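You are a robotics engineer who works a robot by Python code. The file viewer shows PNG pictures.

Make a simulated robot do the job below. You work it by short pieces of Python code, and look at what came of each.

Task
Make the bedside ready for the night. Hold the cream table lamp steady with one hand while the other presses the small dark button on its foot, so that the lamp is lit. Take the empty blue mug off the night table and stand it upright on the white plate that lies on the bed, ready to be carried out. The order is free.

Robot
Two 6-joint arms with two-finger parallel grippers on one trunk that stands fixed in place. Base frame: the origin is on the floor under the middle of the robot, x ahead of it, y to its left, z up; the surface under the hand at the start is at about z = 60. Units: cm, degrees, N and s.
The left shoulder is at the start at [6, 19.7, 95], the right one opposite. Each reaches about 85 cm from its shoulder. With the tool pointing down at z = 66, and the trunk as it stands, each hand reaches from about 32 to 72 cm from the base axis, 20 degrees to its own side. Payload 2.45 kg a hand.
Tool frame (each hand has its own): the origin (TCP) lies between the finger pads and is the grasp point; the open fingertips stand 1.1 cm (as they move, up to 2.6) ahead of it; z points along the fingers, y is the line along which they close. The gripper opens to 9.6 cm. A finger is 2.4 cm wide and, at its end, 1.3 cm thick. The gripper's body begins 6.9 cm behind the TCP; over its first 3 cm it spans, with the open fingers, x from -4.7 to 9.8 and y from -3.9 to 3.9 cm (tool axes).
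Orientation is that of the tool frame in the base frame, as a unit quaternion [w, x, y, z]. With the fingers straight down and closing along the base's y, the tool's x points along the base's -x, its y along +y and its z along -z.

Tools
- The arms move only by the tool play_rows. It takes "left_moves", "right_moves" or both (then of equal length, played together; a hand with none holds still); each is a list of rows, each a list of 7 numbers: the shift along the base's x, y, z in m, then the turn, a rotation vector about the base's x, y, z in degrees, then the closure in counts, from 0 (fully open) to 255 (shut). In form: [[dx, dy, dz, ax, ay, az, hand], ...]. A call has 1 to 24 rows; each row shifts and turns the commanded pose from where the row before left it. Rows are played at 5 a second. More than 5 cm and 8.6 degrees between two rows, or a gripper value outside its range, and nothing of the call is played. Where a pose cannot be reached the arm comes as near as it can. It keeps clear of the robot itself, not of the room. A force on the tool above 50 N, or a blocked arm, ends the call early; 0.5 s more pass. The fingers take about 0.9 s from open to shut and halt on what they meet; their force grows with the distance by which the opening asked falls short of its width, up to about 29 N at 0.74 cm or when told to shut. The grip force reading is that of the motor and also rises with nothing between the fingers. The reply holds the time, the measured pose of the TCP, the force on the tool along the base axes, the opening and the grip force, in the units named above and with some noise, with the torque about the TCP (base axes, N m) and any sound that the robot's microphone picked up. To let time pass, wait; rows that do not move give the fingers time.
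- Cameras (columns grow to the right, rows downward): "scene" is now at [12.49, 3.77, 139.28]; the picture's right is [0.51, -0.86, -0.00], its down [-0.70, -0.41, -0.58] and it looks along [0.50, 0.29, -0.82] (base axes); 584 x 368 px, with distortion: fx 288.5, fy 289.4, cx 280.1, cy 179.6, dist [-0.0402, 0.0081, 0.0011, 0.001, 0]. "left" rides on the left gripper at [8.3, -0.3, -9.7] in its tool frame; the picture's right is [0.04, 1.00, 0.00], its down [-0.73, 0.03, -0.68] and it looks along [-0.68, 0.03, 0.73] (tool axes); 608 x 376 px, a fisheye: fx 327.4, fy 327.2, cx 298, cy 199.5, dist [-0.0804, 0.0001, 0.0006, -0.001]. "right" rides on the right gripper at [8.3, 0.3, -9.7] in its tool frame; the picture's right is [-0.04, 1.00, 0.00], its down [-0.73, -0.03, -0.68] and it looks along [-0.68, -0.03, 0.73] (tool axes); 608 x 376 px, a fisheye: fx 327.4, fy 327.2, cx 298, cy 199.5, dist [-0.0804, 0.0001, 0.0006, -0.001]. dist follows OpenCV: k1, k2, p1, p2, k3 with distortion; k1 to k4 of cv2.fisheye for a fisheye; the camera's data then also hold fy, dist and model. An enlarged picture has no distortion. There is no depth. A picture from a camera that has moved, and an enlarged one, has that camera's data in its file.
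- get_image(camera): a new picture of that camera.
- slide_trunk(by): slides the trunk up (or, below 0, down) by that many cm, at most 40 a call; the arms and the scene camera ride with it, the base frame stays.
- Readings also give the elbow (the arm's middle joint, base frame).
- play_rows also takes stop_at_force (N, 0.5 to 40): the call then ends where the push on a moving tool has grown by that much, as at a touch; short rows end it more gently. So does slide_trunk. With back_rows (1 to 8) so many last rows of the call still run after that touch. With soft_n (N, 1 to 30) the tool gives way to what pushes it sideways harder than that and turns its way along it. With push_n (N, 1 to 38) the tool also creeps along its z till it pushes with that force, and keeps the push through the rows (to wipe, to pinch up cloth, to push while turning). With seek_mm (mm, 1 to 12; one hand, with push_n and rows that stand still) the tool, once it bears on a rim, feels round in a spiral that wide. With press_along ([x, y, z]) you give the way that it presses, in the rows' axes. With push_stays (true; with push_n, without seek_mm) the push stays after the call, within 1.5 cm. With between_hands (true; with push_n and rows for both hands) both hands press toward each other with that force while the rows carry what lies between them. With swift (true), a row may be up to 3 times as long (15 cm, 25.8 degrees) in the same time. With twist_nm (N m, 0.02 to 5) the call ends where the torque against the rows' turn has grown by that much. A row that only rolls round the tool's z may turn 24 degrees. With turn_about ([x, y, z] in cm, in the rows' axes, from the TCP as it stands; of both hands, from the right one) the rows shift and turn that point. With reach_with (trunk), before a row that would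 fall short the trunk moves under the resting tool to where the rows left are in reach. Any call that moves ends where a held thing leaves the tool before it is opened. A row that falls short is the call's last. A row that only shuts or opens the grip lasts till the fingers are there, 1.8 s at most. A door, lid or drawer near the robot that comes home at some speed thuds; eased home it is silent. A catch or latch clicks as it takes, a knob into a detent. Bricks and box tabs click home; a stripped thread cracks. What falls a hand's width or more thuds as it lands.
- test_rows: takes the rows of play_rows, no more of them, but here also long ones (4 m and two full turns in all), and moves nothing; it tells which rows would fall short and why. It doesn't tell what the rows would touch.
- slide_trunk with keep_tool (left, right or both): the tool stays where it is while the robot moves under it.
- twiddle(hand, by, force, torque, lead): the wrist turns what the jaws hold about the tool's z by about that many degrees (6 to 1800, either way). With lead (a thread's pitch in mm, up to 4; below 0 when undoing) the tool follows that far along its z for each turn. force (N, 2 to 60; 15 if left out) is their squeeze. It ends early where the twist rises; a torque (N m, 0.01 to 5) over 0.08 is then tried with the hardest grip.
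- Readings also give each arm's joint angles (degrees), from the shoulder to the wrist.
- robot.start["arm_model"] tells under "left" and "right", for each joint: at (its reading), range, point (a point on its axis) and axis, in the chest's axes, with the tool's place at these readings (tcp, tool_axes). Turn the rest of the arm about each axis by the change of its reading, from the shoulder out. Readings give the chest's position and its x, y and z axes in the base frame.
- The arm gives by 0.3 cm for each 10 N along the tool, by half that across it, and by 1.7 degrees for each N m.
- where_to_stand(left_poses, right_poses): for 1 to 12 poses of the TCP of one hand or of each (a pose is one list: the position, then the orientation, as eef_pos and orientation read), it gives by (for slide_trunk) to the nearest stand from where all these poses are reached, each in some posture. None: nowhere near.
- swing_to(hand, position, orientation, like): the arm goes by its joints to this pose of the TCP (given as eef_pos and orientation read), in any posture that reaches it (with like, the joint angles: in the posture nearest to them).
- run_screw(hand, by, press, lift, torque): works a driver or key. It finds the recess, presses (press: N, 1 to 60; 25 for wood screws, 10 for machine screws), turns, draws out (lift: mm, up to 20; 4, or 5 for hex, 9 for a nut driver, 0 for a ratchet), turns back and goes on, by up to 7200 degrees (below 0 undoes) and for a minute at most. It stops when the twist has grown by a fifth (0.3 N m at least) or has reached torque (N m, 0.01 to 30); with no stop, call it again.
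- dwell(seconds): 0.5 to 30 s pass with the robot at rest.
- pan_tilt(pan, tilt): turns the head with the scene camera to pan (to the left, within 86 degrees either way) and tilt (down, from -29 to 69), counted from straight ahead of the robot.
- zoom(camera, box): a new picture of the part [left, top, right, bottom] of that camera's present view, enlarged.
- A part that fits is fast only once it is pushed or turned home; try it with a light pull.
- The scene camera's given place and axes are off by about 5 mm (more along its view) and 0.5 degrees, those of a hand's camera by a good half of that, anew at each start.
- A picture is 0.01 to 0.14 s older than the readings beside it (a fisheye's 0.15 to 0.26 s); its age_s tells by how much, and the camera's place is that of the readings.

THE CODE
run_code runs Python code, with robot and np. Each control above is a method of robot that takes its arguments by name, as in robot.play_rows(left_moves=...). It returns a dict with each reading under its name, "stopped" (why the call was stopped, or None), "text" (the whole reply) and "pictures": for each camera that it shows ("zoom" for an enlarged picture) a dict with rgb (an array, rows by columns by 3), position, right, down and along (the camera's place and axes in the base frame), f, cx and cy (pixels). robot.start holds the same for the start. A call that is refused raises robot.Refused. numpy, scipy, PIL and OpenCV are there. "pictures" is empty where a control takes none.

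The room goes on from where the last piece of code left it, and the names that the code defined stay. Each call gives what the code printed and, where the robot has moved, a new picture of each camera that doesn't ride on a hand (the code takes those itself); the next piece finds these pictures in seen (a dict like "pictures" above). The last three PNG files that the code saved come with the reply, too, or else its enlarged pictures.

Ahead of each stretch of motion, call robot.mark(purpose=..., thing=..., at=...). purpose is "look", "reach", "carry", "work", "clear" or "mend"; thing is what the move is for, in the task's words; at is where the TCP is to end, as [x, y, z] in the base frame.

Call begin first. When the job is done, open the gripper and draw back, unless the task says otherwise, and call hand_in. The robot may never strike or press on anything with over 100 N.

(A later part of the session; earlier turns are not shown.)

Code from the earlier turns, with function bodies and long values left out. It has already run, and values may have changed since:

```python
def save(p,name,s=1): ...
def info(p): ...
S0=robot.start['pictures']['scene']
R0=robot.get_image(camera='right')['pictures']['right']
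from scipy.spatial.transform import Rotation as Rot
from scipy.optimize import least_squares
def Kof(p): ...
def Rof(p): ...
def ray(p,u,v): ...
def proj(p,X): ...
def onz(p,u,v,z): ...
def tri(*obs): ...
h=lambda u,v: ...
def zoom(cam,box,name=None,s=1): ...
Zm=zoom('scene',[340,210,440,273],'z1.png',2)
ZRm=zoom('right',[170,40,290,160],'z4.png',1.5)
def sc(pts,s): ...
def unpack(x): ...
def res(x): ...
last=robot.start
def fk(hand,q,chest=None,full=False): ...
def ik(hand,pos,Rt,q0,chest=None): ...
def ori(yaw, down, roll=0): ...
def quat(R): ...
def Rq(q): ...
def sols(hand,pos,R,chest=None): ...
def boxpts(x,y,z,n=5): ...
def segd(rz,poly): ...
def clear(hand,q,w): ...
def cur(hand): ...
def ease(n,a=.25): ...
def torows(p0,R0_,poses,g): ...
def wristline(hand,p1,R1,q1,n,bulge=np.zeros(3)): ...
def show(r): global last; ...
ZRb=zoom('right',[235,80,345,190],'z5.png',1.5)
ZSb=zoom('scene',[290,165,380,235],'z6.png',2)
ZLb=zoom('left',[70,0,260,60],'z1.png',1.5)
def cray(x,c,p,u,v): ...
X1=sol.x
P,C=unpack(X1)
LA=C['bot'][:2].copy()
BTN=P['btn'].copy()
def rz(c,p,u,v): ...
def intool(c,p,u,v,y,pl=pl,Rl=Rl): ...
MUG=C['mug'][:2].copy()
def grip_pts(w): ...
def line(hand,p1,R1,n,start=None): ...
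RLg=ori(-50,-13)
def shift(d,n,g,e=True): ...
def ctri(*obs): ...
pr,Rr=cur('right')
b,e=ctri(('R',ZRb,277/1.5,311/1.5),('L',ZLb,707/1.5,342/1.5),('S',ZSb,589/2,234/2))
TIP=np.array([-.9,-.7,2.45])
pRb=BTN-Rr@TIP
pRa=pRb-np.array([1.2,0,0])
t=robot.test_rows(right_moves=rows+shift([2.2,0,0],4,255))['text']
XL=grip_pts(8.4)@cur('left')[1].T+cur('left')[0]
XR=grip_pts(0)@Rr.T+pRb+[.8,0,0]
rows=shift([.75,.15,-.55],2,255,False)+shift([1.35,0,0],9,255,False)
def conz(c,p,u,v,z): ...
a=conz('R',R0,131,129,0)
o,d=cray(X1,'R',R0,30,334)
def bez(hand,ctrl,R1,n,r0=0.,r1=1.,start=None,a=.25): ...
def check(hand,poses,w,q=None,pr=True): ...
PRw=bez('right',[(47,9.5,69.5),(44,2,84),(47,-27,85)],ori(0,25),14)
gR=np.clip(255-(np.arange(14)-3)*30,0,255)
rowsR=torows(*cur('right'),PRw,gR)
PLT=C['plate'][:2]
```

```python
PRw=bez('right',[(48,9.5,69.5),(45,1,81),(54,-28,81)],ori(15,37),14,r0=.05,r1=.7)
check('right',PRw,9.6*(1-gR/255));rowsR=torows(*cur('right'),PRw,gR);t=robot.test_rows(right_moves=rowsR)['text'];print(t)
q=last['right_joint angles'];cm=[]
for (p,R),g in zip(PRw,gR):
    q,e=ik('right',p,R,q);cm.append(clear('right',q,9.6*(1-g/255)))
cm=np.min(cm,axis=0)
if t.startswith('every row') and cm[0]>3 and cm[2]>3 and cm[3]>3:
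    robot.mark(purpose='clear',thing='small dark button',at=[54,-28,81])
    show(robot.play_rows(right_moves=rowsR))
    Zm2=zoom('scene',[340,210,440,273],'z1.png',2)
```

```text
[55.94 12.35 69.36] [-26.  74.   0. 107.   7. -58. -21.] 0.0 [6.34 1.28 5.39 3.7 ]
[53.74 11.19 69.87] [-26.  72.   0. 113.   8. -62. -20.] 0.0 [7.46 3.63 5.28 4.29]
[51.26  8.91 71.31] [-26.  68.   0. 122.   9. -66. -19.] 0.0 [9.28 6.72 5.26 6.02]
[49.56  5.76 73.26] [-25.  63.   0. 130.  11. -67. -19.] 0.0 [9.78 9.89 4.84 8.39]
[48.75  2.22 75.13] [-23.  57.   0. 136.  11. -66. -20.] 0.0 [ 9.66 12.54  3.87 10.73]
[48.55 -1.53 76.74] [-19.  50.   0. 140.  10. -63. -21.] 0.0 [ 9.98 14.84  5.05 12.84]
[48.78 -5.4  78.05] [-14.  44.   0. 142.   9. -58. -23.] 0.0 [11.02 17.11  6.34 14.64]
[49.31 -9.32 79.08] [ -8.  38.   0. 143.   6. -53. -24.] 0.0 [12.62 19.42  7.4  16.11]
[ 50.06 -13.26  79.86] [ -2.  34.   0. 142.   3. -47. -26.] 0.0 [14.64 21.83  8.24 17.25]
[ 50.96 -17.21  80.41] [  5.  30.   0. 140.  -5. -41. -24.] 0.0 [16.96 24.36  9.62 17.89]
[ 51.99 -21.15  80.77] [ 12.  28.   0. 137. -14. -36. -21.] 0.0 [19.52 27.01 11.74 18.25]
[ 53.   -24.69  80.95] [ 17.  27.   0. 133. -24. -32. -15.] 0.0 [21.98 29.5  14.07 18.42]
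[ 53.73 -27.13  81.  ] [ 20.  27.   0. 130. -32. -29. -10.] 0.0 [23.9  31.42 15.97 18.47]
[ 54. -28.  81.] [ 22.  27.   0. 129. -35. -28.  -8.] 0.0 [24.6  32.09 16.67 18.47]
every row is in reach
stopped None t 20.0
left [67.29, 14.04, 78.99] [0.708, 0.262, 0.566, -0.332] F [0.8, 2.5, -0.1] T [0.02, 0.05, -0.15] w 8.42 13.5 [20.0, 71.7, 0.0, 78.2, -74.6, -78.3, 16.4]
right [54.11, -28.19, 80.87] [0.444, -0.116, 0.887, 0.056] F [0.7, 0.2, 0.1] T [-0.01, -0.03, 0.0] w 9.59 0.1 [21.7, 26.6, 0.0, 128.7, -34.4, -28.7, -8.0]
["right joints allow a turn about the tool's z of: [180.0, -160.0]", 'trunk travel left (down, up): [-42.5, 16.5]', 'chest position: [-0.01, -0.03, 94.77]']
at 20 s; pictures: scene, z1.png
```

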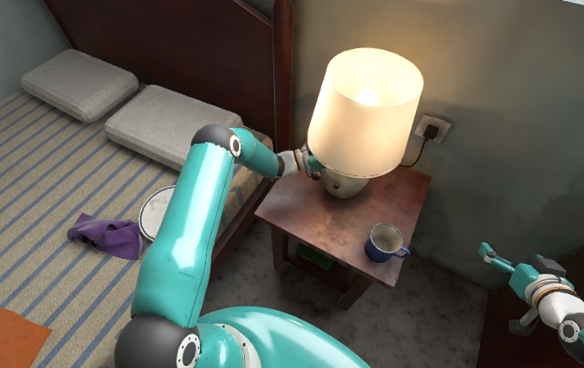

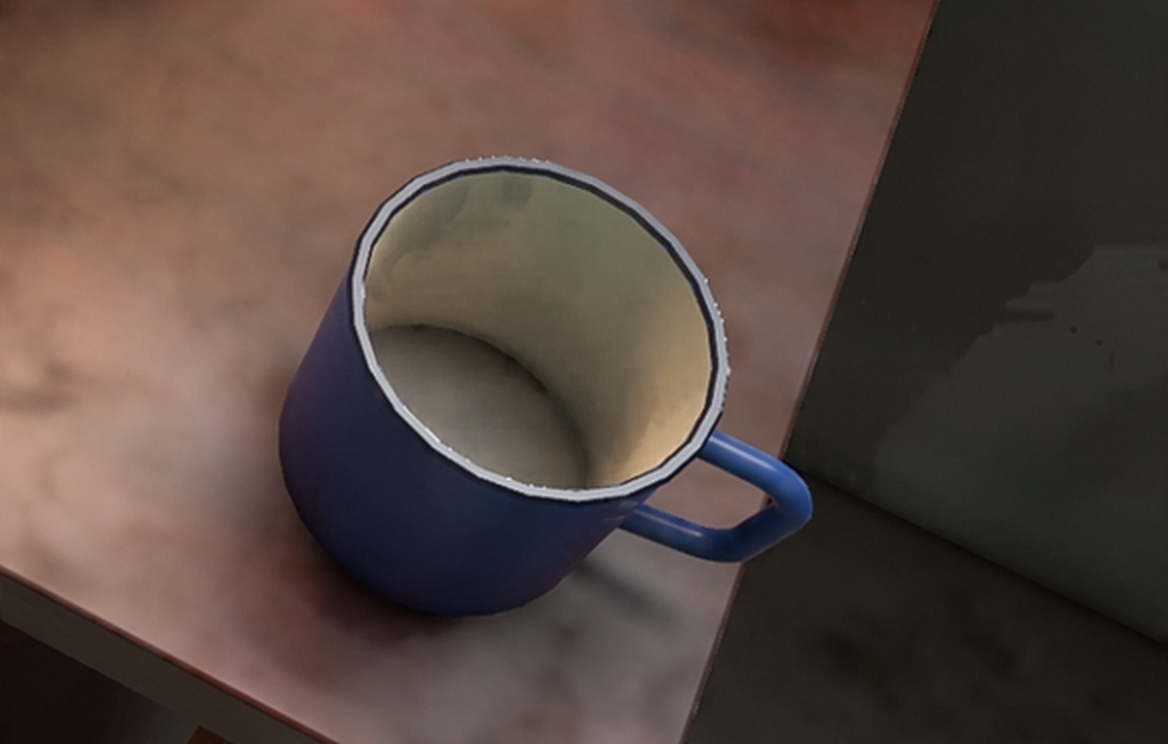

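```python
pl,Rl=cur('left')
pout=pl-7.5*RLg[:,2]
P1=[(pl,Rl)]*2+line('left',pout,Rl,6)
RM=ori(-55,40);hm=np.array([np.cos(np.radians(-55)),np.sin(np.radians(-55)),0])
pM=np.r_[MUG,65.9]-.2*hm;pMpre=pM-8*RM[:,2]
P2=bez('left',[(57,25.5,76.5),(42,21,77),(44,7,75),pMpre],RM,16,r0=.12,r1=.92,start=(pout,Rl),a=.2)
check('left',P1+P2,9.62)
rows1=torows(pl,Rl,P1,0);rows2=torows(pout,Rl,P2,0)
print(np.abs(np.array(rows2)).max(0))
print(robot.test_rows(left_moves=rows1[2:]+rows2+shift(pM-pMpre,2,0))['text'])
```

```text
[67.29 14.04 78.99] [ 20.  72.   0.  77. -75. -78.  17.] 0.0 [ 1.25  0.27 15.54  5.54]
[67.29 14.04 78.99] [ 20.  72.   0.  77. -75. -78.  17.] 0.0 [ 1.25  0.27 15.54  5.54]
[66.82 14.6  78.82] [ 21.  72.   0.  78. -76. -79.  17.] 0.0 [ 1.25  0.27 15.71  5.38]
[65.88 15.72 78.48] [ 23.  71.   0.  79. -77. -80.  16.] 0.0 [ 1.25  0.44 16.11  5.04]
[64.94 16.84 78.15] [ 24.  71.   0.  81. -78. -81.  15.] 0.0 [ 1.4   0.96 16.62  4.7 ]
[64.   17.96 77.81] [ 26.  70.   0.  82. -80. -82.  15.] 0.0 [ 2.42  1.72 17.08  4.36]
[63.06 19.08 77.47] [ 28.  70.   0.  83. -81. -82.  14.] 0.0 [ 3.71  2.62 17.53  4.03]
[62.59 19.64 77.3 ] [ 29.  70.   0.  84. -82. -83.  14.] 0.0 [ 3.84  3.11 17.79  3.86]
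[62.14 20.07 77.24] [ 29.  69.   0.  84. -83. -83.  14.] 0.0 [ 3.91  3.6  18.01  3.8 ]
[60.71 21.01 77.11] [ 31.  68.   0.  87. -84. -84.  12.] 0.0 [ 4.04  4.7  18.44  3.66]
[58.42 21.76 76.95] [ 33.  66.   0.  91. -86. -85.  10.] 0.0 [ 4.05  6.   18.68  3.6 ]
[55.86 21.85 76.82] [ 35.  63.   0.  99. -88. -82.   6.] 0.0 [ 4.27  7.21 18.6   4.01]
[53.35 21.31 76.67] [ 36.  59.   0. 106. -89. -78.   3.] 0.0 [ 4.68  8.23 18.23  4.6 ]
[51.05 20.21 76.48] [ 36.  55.   0. 113. -89. -73.  -1.] 0.0 [ 5.16  8.95 17.62  5.33]
[49.06 18.6  76.24] [ 35.  52.   0. 120. -87. -68.  -5.] 0.0 [ 5.68  9.5  16.76  6.18]
[47.49 16.6  75.91] [ 33.  49.   0. 126. -83. -62.  -8.] 0.0 [ 6.24  9.87 15.68  7.1 ]
[46.39 14.32 75.5 ] [ 29.  47.   0. 131. -77. -56. -12.] 0.0 [ 6.8  10.06 14.39  8.03]
[45.77 11.87 74.99] [ 23.  46.   0. 134. -69. -51. -15.] 0.0 [ 6.73 10.09 12.84  8.9 ]
[45.6   9.38 74.39] [ 17.  45.   0. 136. -60. -46. -18.] 0.0 [ 6.79 10.01 10.96  9.66]
[45.83  6.92 73.7 ] [ 10.  46.   0. 135. -52. -42. -19.] 0.0 [ 6.8   9.89  8.96 10.22]
[46.41  4.54 72.9 ] [  4.  47.   0. 133. -45. -38. -19.] 0.0 [ 6.96  9.76  6.94 10.51]
[47.24  2.44 72.03] [ -0.  49.   0. 130. -40. -34. -19.] 0.0 [ 7.42  9.7   5.04 10.2 ]
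[47.99  1.06 71.32] [ -2.  52.   0. 128. -39. -34. -19.] 0.0 [7.94 9.37 3.71 9.49]
[48.29  0.59 71.04] [ -3.  52.   0. 127. -38. -34. -19.] 0.0 [8.12 9.21 3.22 9.22]
[0.03 0.02 0.01 4.6  3.49 0.52 0.  ]
every row is in reach
at 20 s; pictures: scene
```

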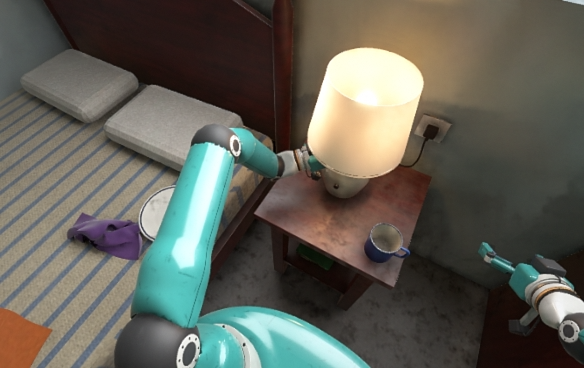

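```python
rows1[0]=[0,0,0,0,0,0,0];rows1[1]=[0,0,0,0,0,0,0]
robot.mark(purpose='clear',thing='cream table lamp',at=[*map(float,pout)])
r=robot.play_rows(left_moves=rows1);show(r)
if r['stopped'] is None and r['left_width']>9.4 and np.linalg.norm(r['left_ft_force'])<2.5:
    robot.mark(purpose='reach',thing='empty blue mug',at=[*map(float,pM)])
    show(robot.play_rows(left_moves=torows(*cur('left'),P2,0)))
L4=robot.get_image(camera='left')['pictures']['left'];save(L4,'l.png',2)
ZL4=zoom('left',[180,40,420,280],'z1.png',1.5)
```

```text
stopped None t 22.1
left [62.48, 19.53, 77.36] [0.708, 0.261, 0.566, -0.332] F [-0.2, 0.2, -0.2] T [-0.01, 0.04, 0.01] w 9.61 0.0 [28.4, 69.2, 0.0, 84.6, -81.5, -82.9, 13.5]
right [54.17, -28.05, 80.93] [0.444, -0.115, 0.887, 0.055] F [-0.7, 0.1, 0.7] T [0.03, 0.02, 0.01] w 9.59 0.1 [21.6, 26.6, 0.0, 128.6, -34.4, -28.6, -7.9]
["left joints allow a turn about the tool's z of: [180.0, -150.0]", 'trunk travel left (down, up): [-42.5, 16.5]', 'chest position: [-0.03, -0.03, 94.77]']
stopped None t 25.6
left [48.36, 0.65, 70.83] [0.374, 0.42, 0.804, -0.196] F [-0.3, -0.6, -0.4] T [-0.01, 0.04, -0.01] w 9.61 0.1 [-2.8, 52.4, 0.0, 126.8, -38.2, -34.1, -19.1]
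right [54.17, -28.06, 80.93] [0.444, -0.115, 0.887, 0.055] F [-0.3, 0.4, 0.1] T [-0.03, -0.01, 0.02] w 9.59 0.1 [21.6, 26.6, 0.0, 128.6, -34.4, -28.6, -7.9]
["left joints allow a turn about the tool's z of: [150.0, -190.0]", 'trunk travel left (down, up): [-42.5, 16.5]', 'chest position: [-0.03, -0.04, 94.78]']
at 26 s; pictures: scene, l.png, z1.png
```

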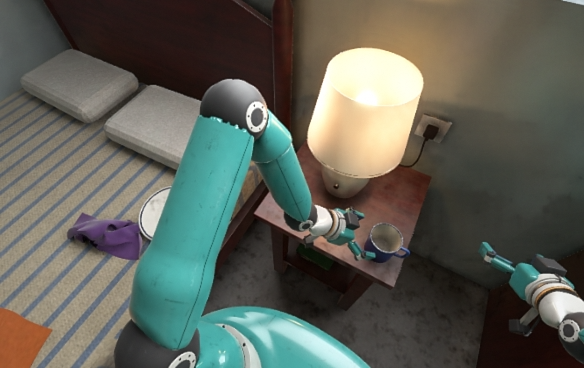

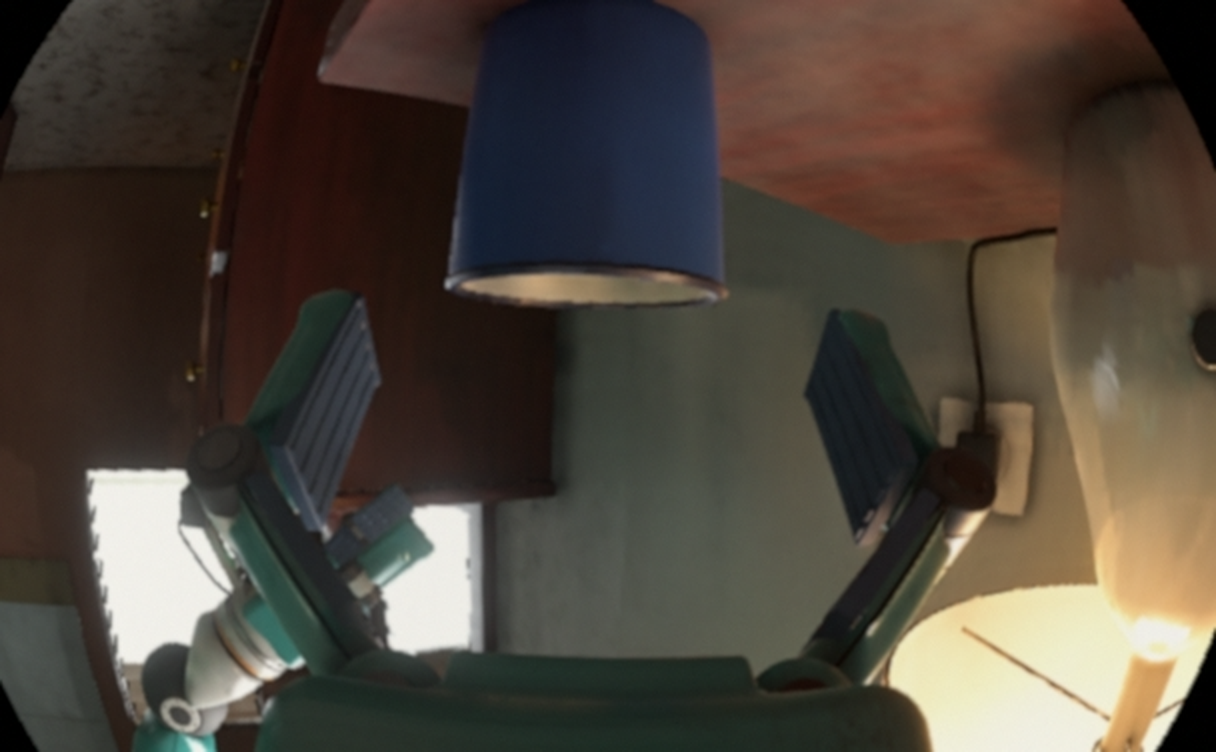

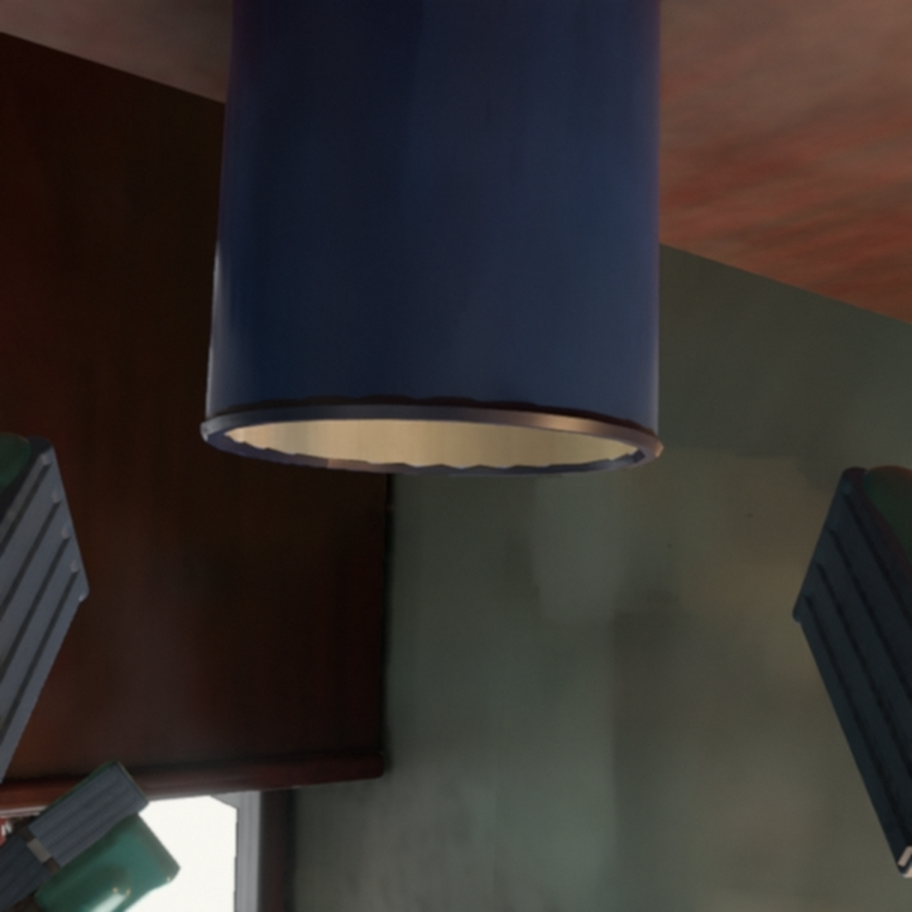

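```python
def rzc(cen,c,p,u,v):
    o,d=cray(X1,c,p,u,v);t=(cen-o[:2])@d[:2]/(d[:2]@d[:2]);X=o+t*d
    n=np.array([-d[1],d[0]]);return np.array([(X[:2]-cen)@n/np.linalg.norm(n),X[2]])
E=[rzc(MUG,'L',ZL4,u,v) for u,v in sc([(200,430),(663,449),(210,350),(658,370),(225,110),(660,130)],1.5)]
print(np.array(E));off=np.mean([e[0] for e in E]);print(off)
if abs(off)<.4:
    pM=np.r_[MUG,65.9]-.2*hm+off*RM[:,1]
    rows=torows(*cur('left'),line('left',pM,RM,7),0)
    robot.mark(purpose='reach',thing='empty blue mug',at=[*map(float,pM)])
    show(robot.play_rows(left_moves=rows+[[0,0,0,0,0,0,58],[0,0,0,0,0,0,58]]))
    L5=robot.get_image(camera='left')['pictures']['left'];save(L5,'l.png',2)
    Zm3=zoom('scene',[325,200,425,273],'z1.png',2)
```

```text
[[-4.37 68.44]
 [ 3.95 68.44]
 [-4.24 67.05]
 [ 3.8  67.05]
 [-4.1  62.91]
 [ 3.64 62.87]]
-0.2206617286156498
stopped None t 28.4
left [51.64, -4.57, 65.95] [0.377, 0.419, 0.802, -0.197] F [-0.6, 0.0, 1.4] T [-0.11, 0.11, -0.02] w 8.03 22.5 [-7.4, 64.7, 0.0, 113.8, -34.3, -34.1, -18.4]
right [54.16, -28.06, 80.93] [0.444, -0.115, 0.887, 0.055] F [0.0, 0.1, -0.5] T [0.01, -0.02, -0.02] w 9.59 0.1 [21.6, 26.6, 0.0, 128.6, -34.4, -28.6, -7.9]
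["left joints allow a turn about the tool's z of: [150.0, -190.0]", 'trunk travel left (down, up): [-42.5, 16.5]', 'chest position: [-0.04, -0.04, 94.78]']
at 28 s; pictures: scene, l.png, z1.png
```

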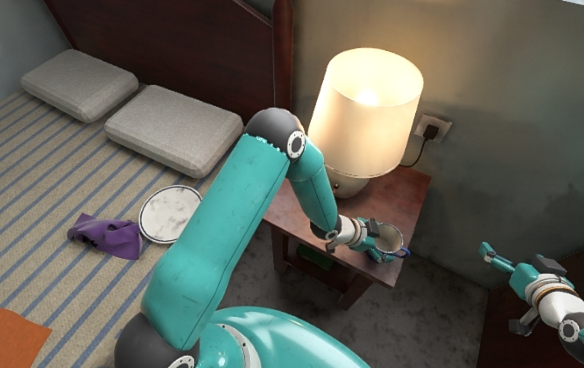

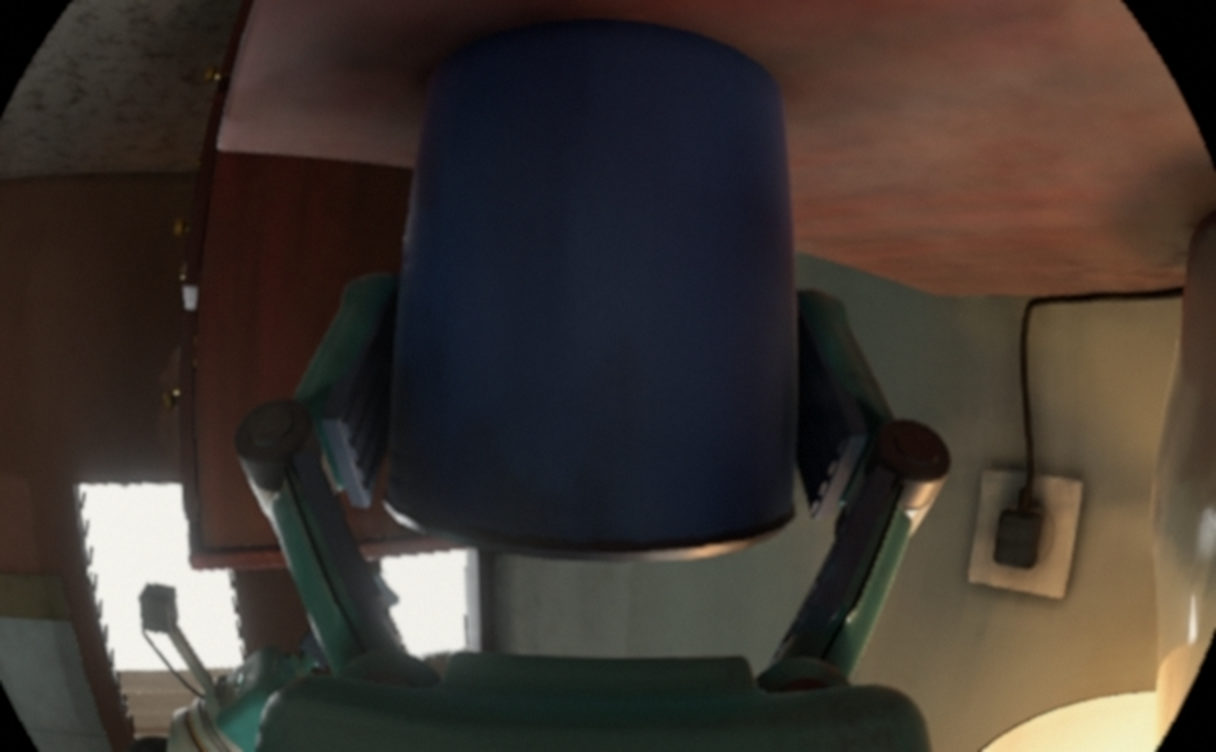

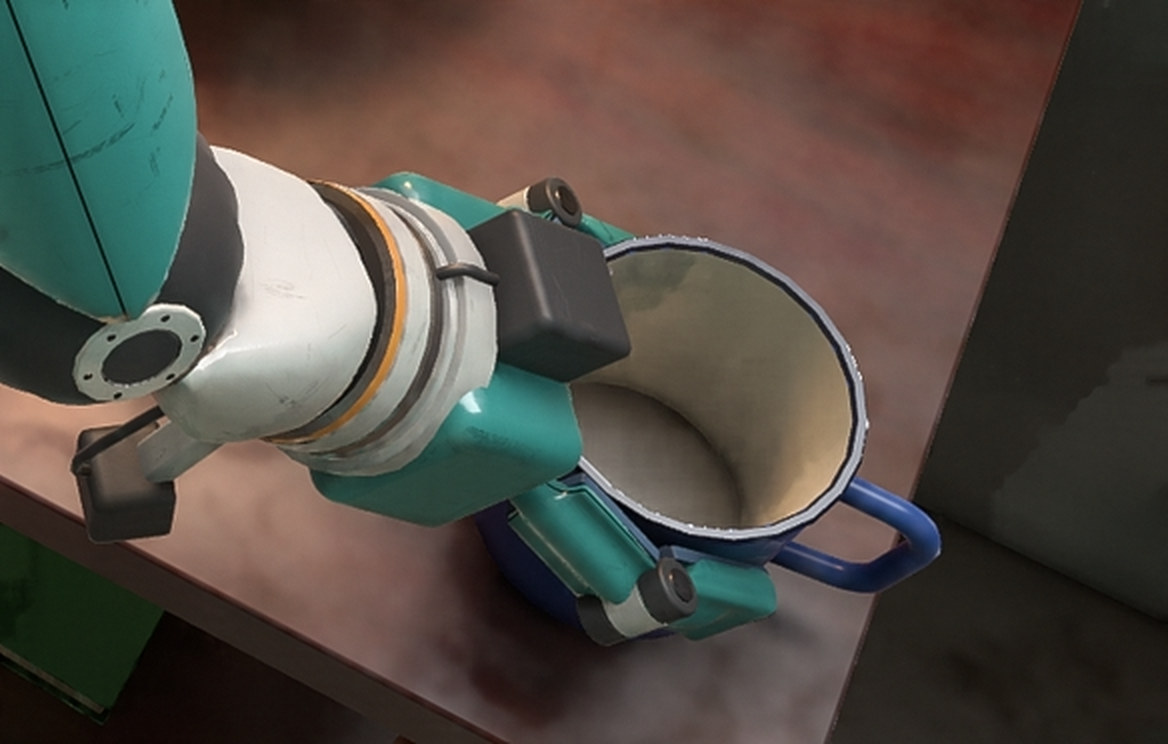

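```python
Zp2=zoom('scene',[125,180,230,246],'z2.png',2)
pl,Rl=cur('left');pG,RG=pl.copy(),Rl.copy()
RP=Rot.from_euler('z',80,degrees=True).as_matrix()@Rl
hp=np.array([np.cos(np.radians(25)),np.sin(np.radians(25)),0])
pPa=np.r_[PLT,63.0]-.2*hp
P3=bez('left',[(50.5,-3.5,78),(38,8,72),(46,40,70),(pPa[0]+.5,pPa[1]-1,73),pPa],RP,23,r0=.12,r1=.95,a=.22)
check('left',P3,8.0)
rows=torows(pl,Rl,P3,58);A=np.array(rows);print(np.linalg.norm(A[:,:3],axis=1).max(),np.linalg.norm(A[:,3:6],axis=1).max())
print('mug to lamp axis',min(np.linalg.norm(p[:2]-LA) for p,R in P3))
print(robot.test_rows(left_moves=rows+[[0,0,-.07,0,0,0,58]])['text'])
```

```text
[51.57 -4.51 66.53] [ -7.  64.   0. 114. -35. -34. -18.] 0.0 [8.37 9.75 0.01 4.17]
[51.23 -4.16 68.15] [ -8.  61.   0. 116. -35. -33. -17.] 0.0 [8.05 9.77 0.01 5.79]
[50.27 -2.99 70.29] [ -7.  57.   0. 120. -35. -33. -17.] 0.0 [7.67 9.92 0.02 7.94]
[48.77 -0.52 71.9 ] [ -5.  52.   0. 126. -38. -33. -17.] 0.0 [7.72 9.96 1.64 9.55]
[47.28  2.8  72.65] [ -1.  48.   0. 132. -36. -36. -21.] 0.0 [ 7.67 10.2   4.24 10.29]
[46.05  6.37 72.87] [  4.  45.   0. 137. -35. -39. -24.] 0.0 [ 7.93  9.95  6.62 10.51]
[45.03 10.   72.86] [ 10.  43.   0. 140. -35. -41. -27.] 0.0 [ 8.95 10.38  9.28 10.5 ]
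[44.17 13.68 72.72] [ 16.  41.   0. 143. -35. -44. -29.] 0.0 [10.47 11.63 12.05 10.36]
[43.41 17.37 72.52] [ 22.  40.   0. 145. -35. -46. -30.] 0.0 [12.53 13.65 15.05 10.16]
[42.71 21.08 72.28] [ 28.  39.   0. 146. -36. -48. -30.] 0.0 [14.91 16.28 18.22  9.92]
[42.05 24.79 72.03] [ 34.  37.   0. 147. -36. -49. -30.] 0.0 [16.98 18.78 21.56  9.67]
[41.4  28.5  71.76] [ 40.  36.   0. 146. -37. -50. -29.] 0.0 [18.17 20.06 25.03  9.4 ]
[40.74 32.21 71.48] [ 45.  36.   0. 146. -37. -51. -27.] 0.0 [19.64 21.65 28.64  9.13]
[40.05 35.91 71.19] [ 49.  35.   0. 144. -38. -51. -25.] 0.0 [21.53 23.7  32.35  8.83]
[39.3  39.6  70.86] [ 53.  34.   0. 142. -38. -51. -22.] 0.0 [23.7  26.17 35.98  8.5 ]
[38.47 43.27 70.48] [ 57.  34.   0. 139. -38. -50. -20.] 0.0 [26.1  28.99 39.52  8.12]
[37.53 46.89 70.  ] [ 60.  35.   0. 136. -38. -50. -17.] 0.0 [28.84 32.09 43.14  7.64]
[36.46 50.46 69.35] [ 63.  35.   0. 133. -39. -49. -14.] 0.0 [31.9  35.41 46.74  7.  ]
[35.24 53.84 68.4 ] [ 66.  37.   0. 129. -39. -48. -11.] 0.0 [35.17 38.69 50.13  6.04]
[34.03 56.6  66.98] [ 69.  39.   0. 125. -40. -47.  -9.] 0.0 [38.26 41.41 52.96  4.62]
[33.15 58.25 65.14] [ 71.  42.   0. 121. -42. -48.  -8.] 0.0 [40.54 43.19 54.75  2.78]
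[32.83 58.8  63.58] [ 72.  45.   0. 118. -43. -48.  -8.] 0.0 [41.69 43.87 55.38  1.22]
[32.78 58.89 63.  ] [ 73.  46.   0. 118. -43. -48.  -8.] 0.0 [41.99 44.   55.48  0.64]
0.037776183501042775 5.969303042471303
mug to lamp axis 22.80290101112009
every row is in reach
at 28 s; pictures: scene, z2.png
```

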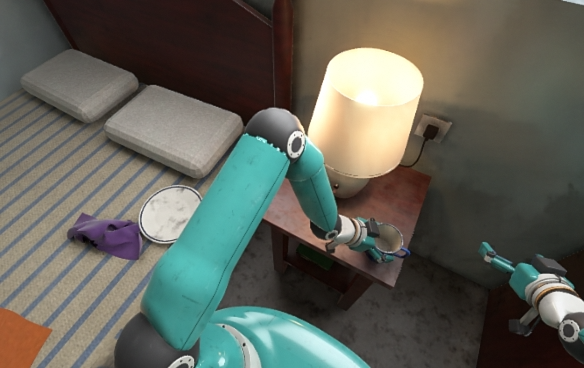

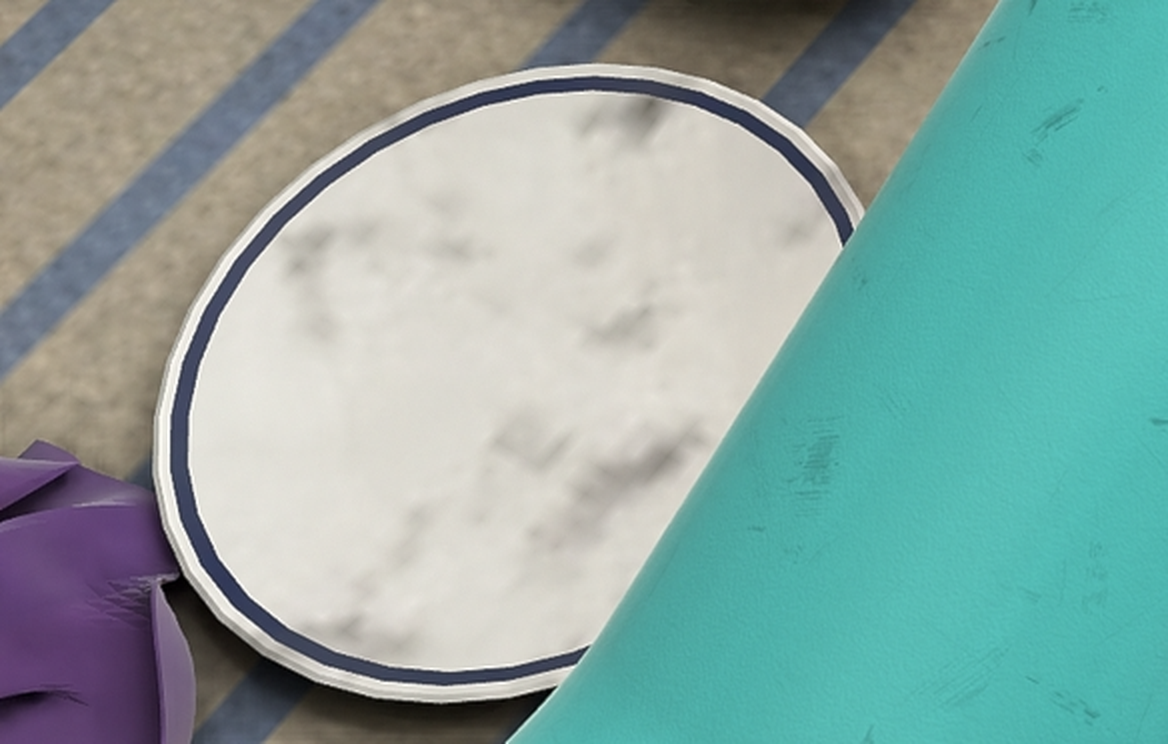

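```python
print('cloth edge',conz('S',Zp2,97,350,55),conz('S',Zp2,80,290,55))
RP=Rot.from_euler('z',90,degrees=True).as_matrix()@Rl
hp=np.array([np.cos(np.radians(35)),np.sin(np.radians(35)),0])
pPa=np.r_[PLT,62.5]-.2*hp
P3=bez('left',[(50.5,-3.5,78),(38,8,70),(54,40,68),(pPa[0]+.5,pPa[1]-1,73),pPa],RP,24,r0=.12,r1=.95,a=.22)
q=last['left_joint angles'];Q=[];cm=[]
for p,R in P3:
    q,e=ik('left',p,R,q);Q.append(q);cm.append(clear('left',q,8))
print(np.max(Q,0),np.min(cm,0));print(np.array([p for p,R in P3]).T)
rows=torows(pl,Rl,P3,58);dm=min(np.linalg.norm(p[:2]-LA) for p,R in P3);print(dm)
t=robot.test_rows(left_moves=rows)['text'];print(t)
if t.startswith('every row') and dm>19 and np.min(cm,0)[0]>4:
    robot.mark(purpose='carry',thing='empty blue mug',at=[float(pPa[0]),float(pPa[1]),58.8])
    show(robot.play_rows(left_moves=rows))
    L6=robot.get_image(camera='left')['pictures']['left'];save(L6,'l.png',2)
    ZL6=zoom('left',[100,0,500,120],'z1.png',1.5)
```

```text
cloth edge [19.84 59.15 55.  ] [22.02 62.75 55.  ]
[ 69.22  64.13   0.   142.69 -22.98 -32.89 -12.28] [7.62 8.86 0.   0.14]
[[51.58 51.28 50.43 49.12 47.94 47.06 46.41 45.9  45.46 45.05 44.64 44.19 43.67 43.06 42.33 41.45 40.4  39.14 37.64 35.95 34.33 33.23 32.84 32.8 ]
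 [-4.51 -4.21 -3.13 -0.74  2.52  6.03  9.59 13.16 16.74 20.33 23.92 27.5  31.07 34.63 38.17 41.67 45.12 48.49 51.74 54.7  57.01 58.34 58.79 58.86]
 [66.48 67.98 69.99 71.45 72.   72.05 71.89 71.65 71.38 71.1  70.83 70.57 70.33 70.1  69.86 69.61 69.32 68.93 68.37 67.5  66.18 64.47 63.03 62.5 ]]
21.695213544688507
every row is in reach
stopped None t 33.5
left [32.7, 58.92, 62.55] [0.405, -0.269, 0.865, 0.129] F [1.5, 0.5, -1.2] T [-0.04, 0.01, 0.0] w 8.03 22.5 [69.3, 46.8, 0.0, 121.5, -27.4, -52.6, -12.7]
right [54.16, -28.05, 80.94] [0.444, -0.115, 0.887, 0.055] F [-0.5, 0.0, 0.6] T [0.04, 0.05, -0.01] w 9.59 0.0 [21.6, 26.6, 0.0, 128.6, -34.4, -28.6, -7.9]
["left joints allow a turn about the tool's z of: [160.0, -180.0]", 'trunk travel left (down, up): [-42.5, 16.5]', 'chest position: [-0.04, -0.03, 94.78]']
at 34 s; pictures: scene, l.png, z1.png
```

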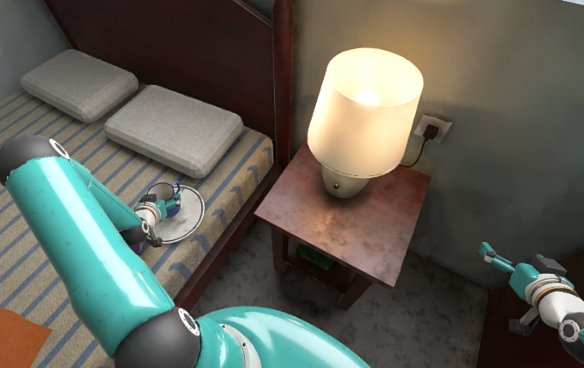

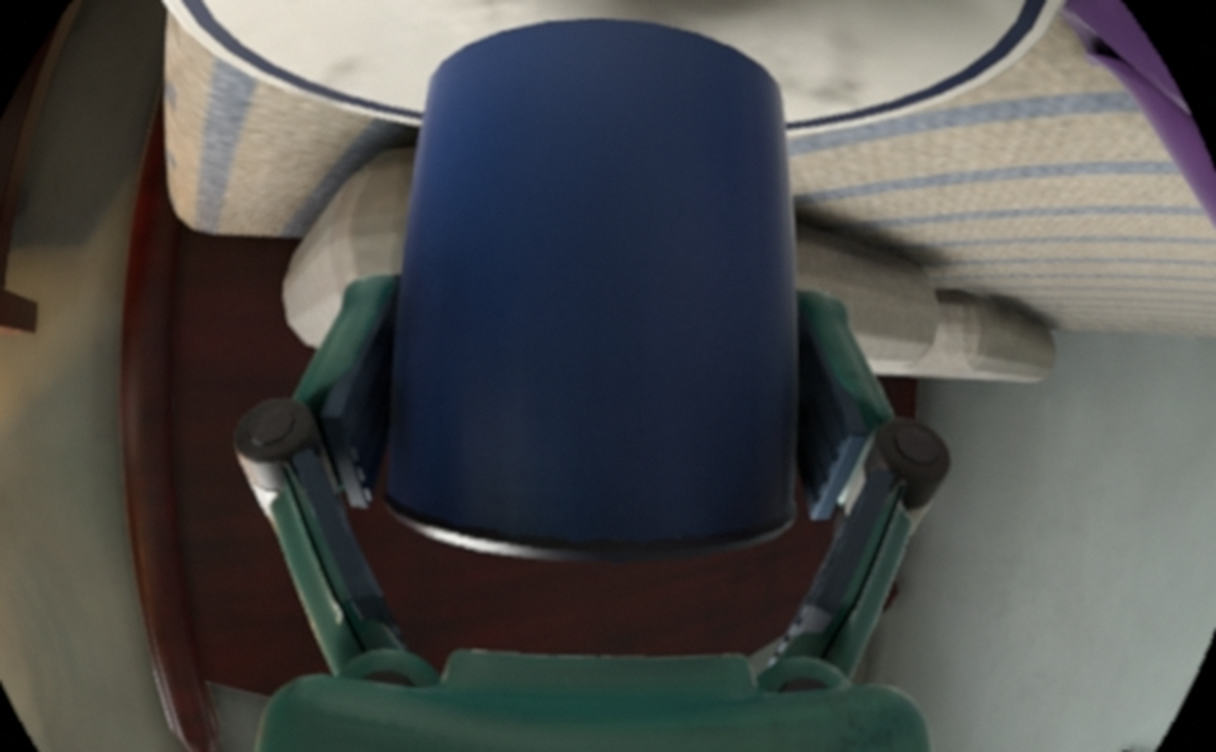

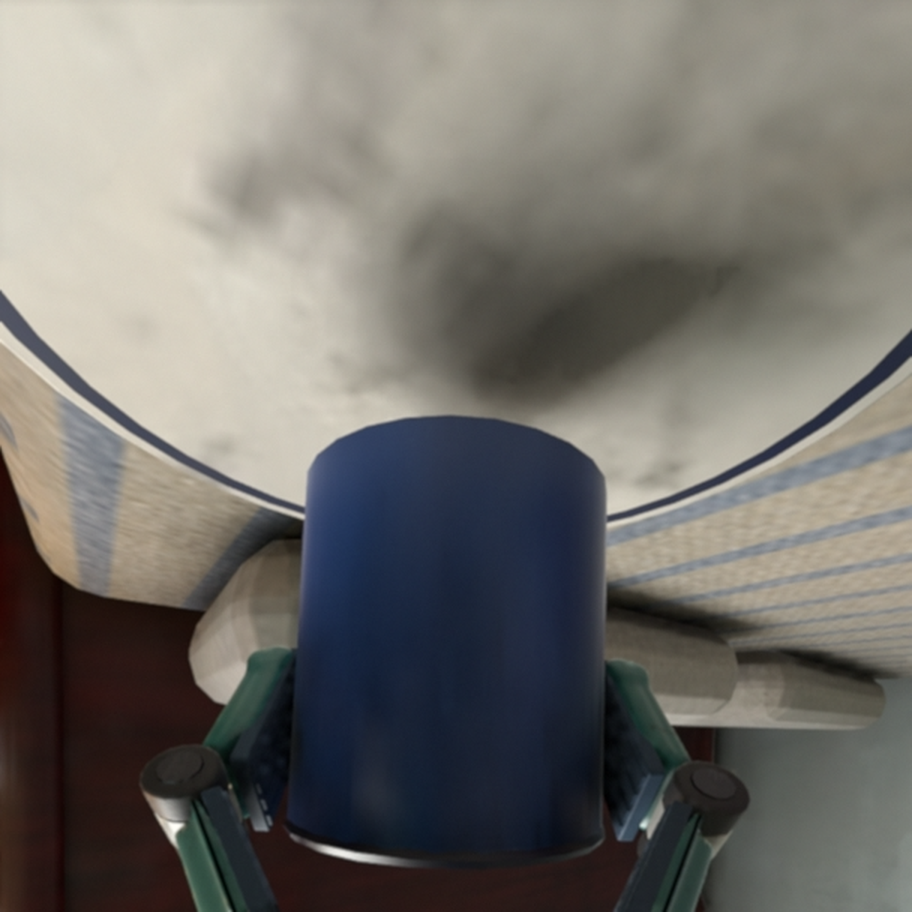

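```python
uv=sc([(3,312),(60,369),(130,425),(220,477),(298,509),(615,517),(700,487),(790,441),(860,390),(908,346)],1.5)
f=lambda x:[np.linalg.norm(conz('L',ZL6,u,v,x[2])[:2]-x[:2])-10.32 for u,v in uv]
s=least_squares(f,[33,59,54.2]);print(s.x,np.abs(s.fun).max())
if np.linalg.norm(s.x[:2]-PLT)<1.2:
    robot.mark(purpose='carry',thing='empty blue mug',at=[32.8,58.9,58.6])
    show(robot.play_rows(left_moves=shift([0,0,-2.4],5,58,False)+shift([0,0,-3.0],14,58,False),stop_at_force=2.5))
    L7=robot.get_image(camera='left')['pictures']['left'];save(L7,'l.png',2)
    Zp3=zoom('scene',[125,180,230,252],'z2.png',2)
```

```text
[32.72 59.02 53.64] 0.056155962241611235
stopped stopped in row 13 (left hand): the force on the tool changed by as much as was asked; the commanded pose now lies on the row's line, as far along as the tool got t 36.7
left [32.73, 58.74, 58.8] [0.405, -0.269, 0.865, 0.129] F [0.2, -0.3, -0.9] T [0.0, -0.07, -0.02] w 8.03 22.8 [69.9, 53.5, 0.0, 116.9, -27.3, -54.7, -13.8]
right [54.16, -28.05, 80.94] [0.444, -0.115, 0.887, 0.055] F [0.2, -0.1, -0.5] T [0.0, -0.04, -0.04] w 9.59 0.0 [21.6, 26.6, 0.0, 128.6, -34.4, -28.6, -7.9]
["left joints allow a turn about the tool's z of: [150.0, -180.0]", 'trunk travel left (down, up): [-42.5, 16.5]', 'chest position: [-0.05, -0.03, 94.77]', "stopped in row 13 (left hand): the force on the tool changed by as much as was asked; the commanded pose now lies on the row's line, as far along as the tool got"]
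at 37 s; pictures: scene, l.png, z2.png
```

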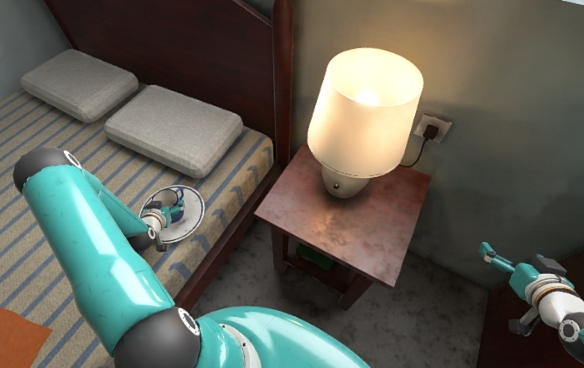

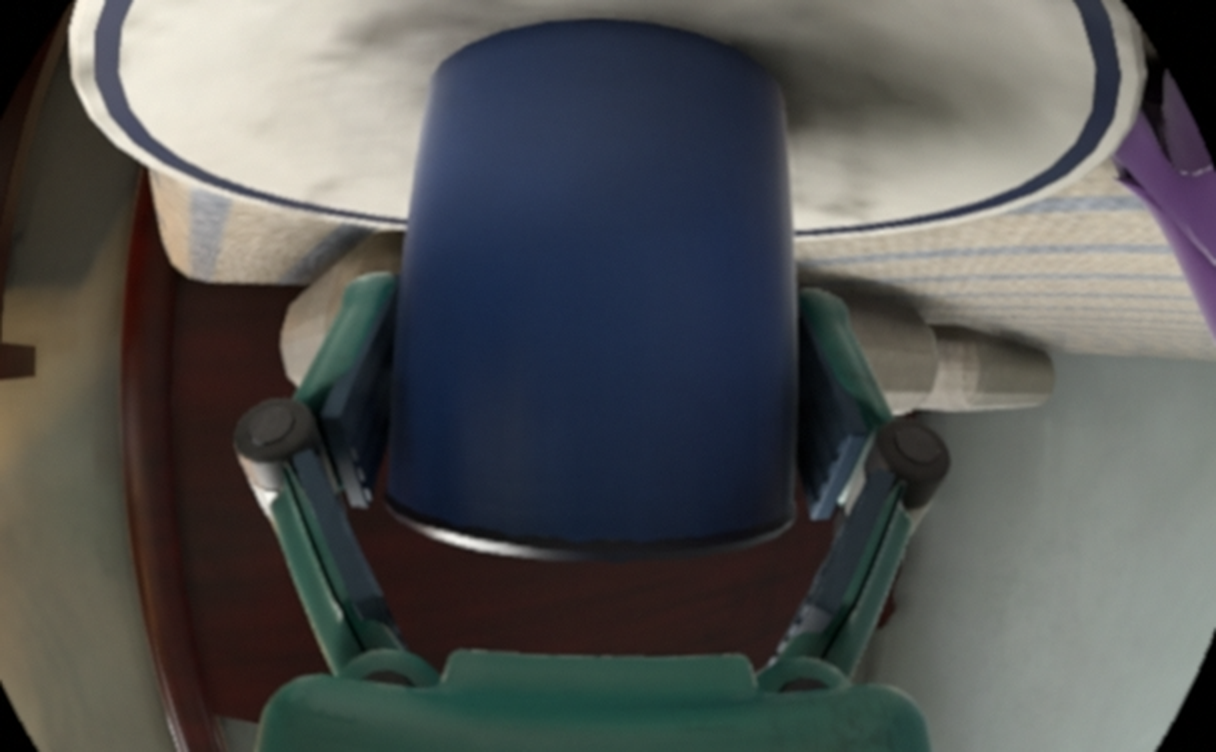

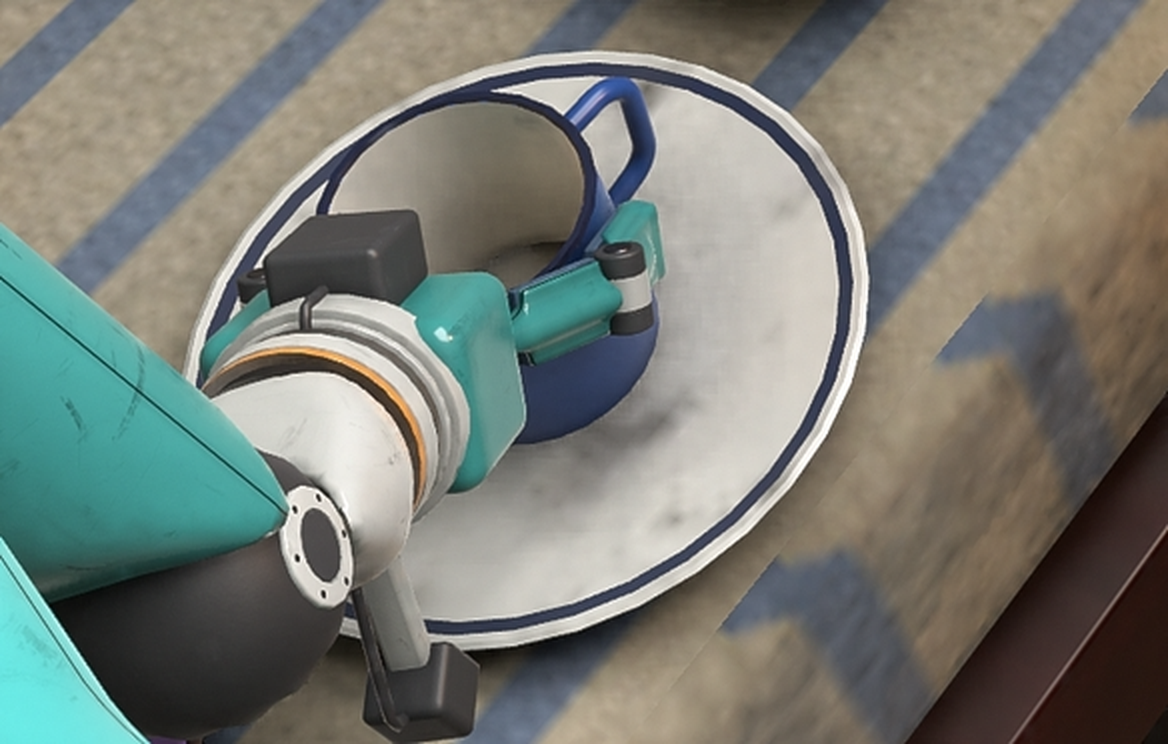

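```python
show(robot.dwell(seconds=0.6))
ZL7=zoom('left',[100,0,500,120],'z1.png',1.5)
ZL8=zoom('left',[200,0,420,50],'z3.png',1.5)
```

```text
stopped None t 37.3
left [32.7, 58.73, 58.8] [0.405, -0.269, 0.864, 0.128] F [0.7, 0.8, -0.6] T [0.0, -0.08, 0.04] w 8.03 22.3 [70.0, 53.5, 0.0, 117.0, -27.3, -54.8, -13.7]
right [54.16, -28.05, 80.94] [0.444, -0.115, 0.887, 0.055] F [0.0, -1.1, -0.3] T [0.03, 0.01, -0.04] w 9.59 0.0 [21.6, 26.6, 0.0, 128.6, -34.4, -28.6, -7.9]
['trunk travel left (down, up): [-42.5, 16.5]', 'chest position: [-0.05, -0.04, 94.78]']
at 37 s; pictures: scene, z1.png, z3.png
```

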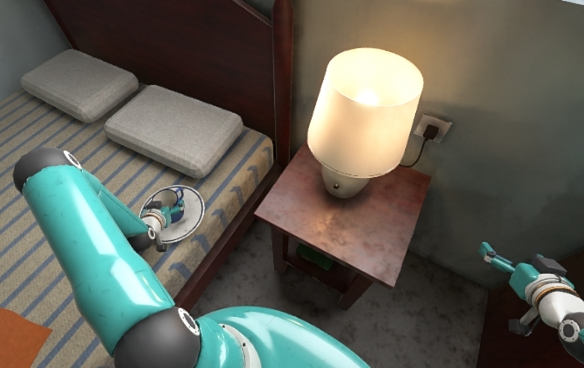

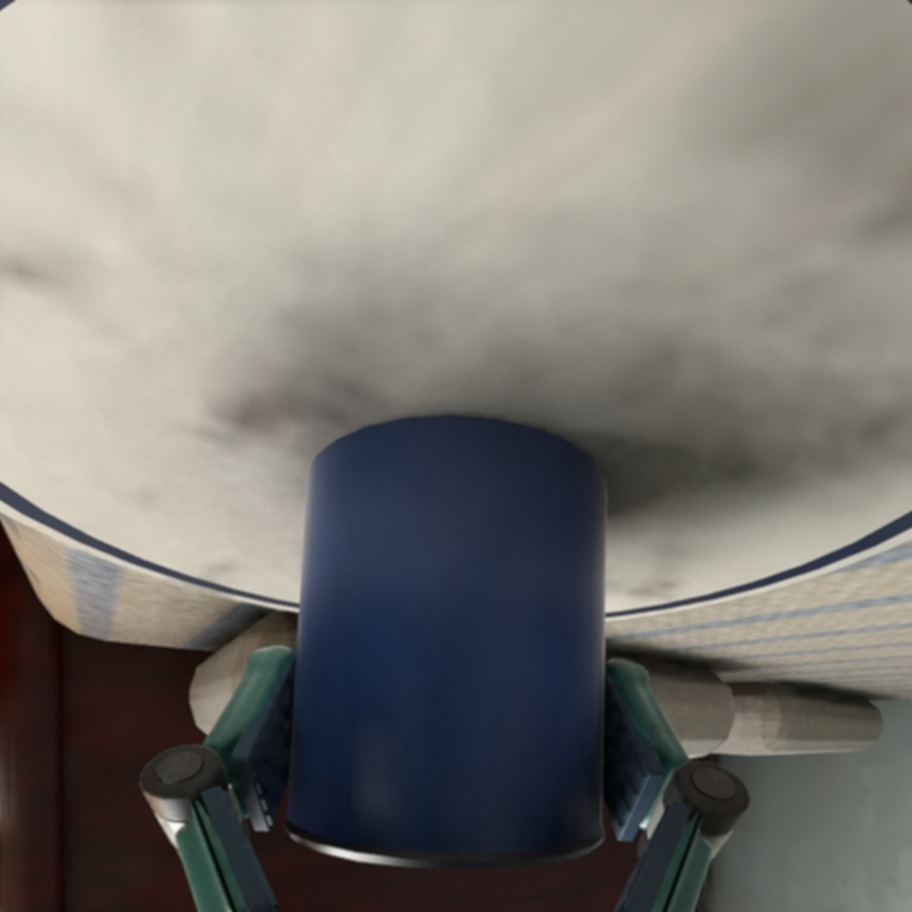

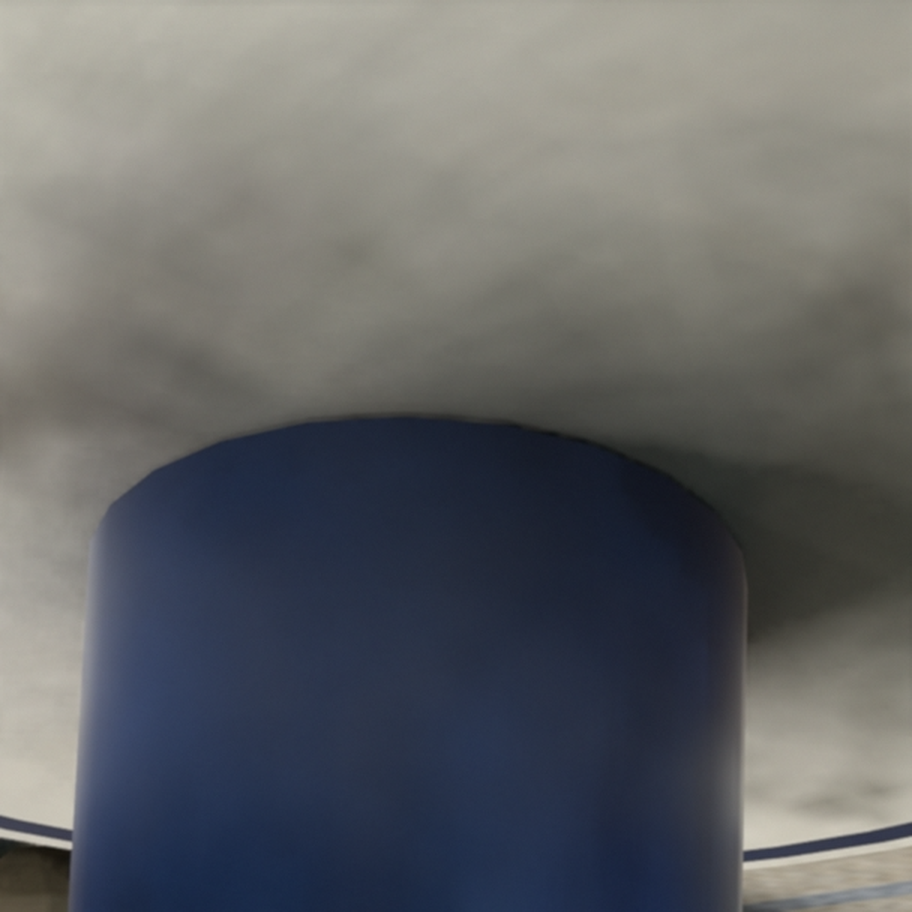

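```python
pl,Rl=cur('left');p1=pl+[0,0,-.08]
pe=np.array([26.0,54.0,75.])
P4=bez('left',[p1-7*Rl[:,2],pe+[0,0,-7],pe],ori(35,55),10,r0=.45,r1=1,start=(p1,Rl),a=.3)
rows=[[0,0,-.0008,0,0,0,58],[0,0,0,0,0,0,0],[0,0,0,0,0,0,0]]+torows(p1,Rl,P4,0)
t=robot.test_rows(left_moves=rows)['text'];print(t)
if t.startswith('every row'):
    robot.mark(purpose='clear',thing='empty blue mug',at=[*map(float,pe)])
    show(robot.play_rows(left_moves=rows))
    ZL9=zoom('left',[100,0,500,200],'z1.png',1.5)
    Zp4=zoom('scene',[125,180,230,252],'z2.png',2)
    Zs4=zoom('scene',[280,30,450,280],'z3.png',2)
```

```text
every row is in reach
stopped None t 40.7
left [26.11, 54.04, 75.1] [0.284, -0.289, 0.909, 0.092] F [-0.7, 0.6, -0.9] T [-0.03, 0.03, -0.01] w 9.6 0.0 [69.1, 13.9, 0.0, 138.9, -32.9, -23.9, -2.8]
right [54.14, -28.06, 80.95] [0.444, -0.115, 0.887, 0.055] F [-0.3, -0.6, -0.6] T [-0.02, 0.01, 0.01] w 9.59 0.1 [21.6, 26.6, 0.0, 128.6, -34.4, -28.6, -7.9]
["left joints allow a turn about the tool's z of: [170.0, -170.0]", 'trunk travel left (down, up): [-42.5, 16.5]', 'chest position: [-0.06, -0.05, 94.78]']
at 41 s; pictures: scene, z1.png, z2.png, z3.png
```

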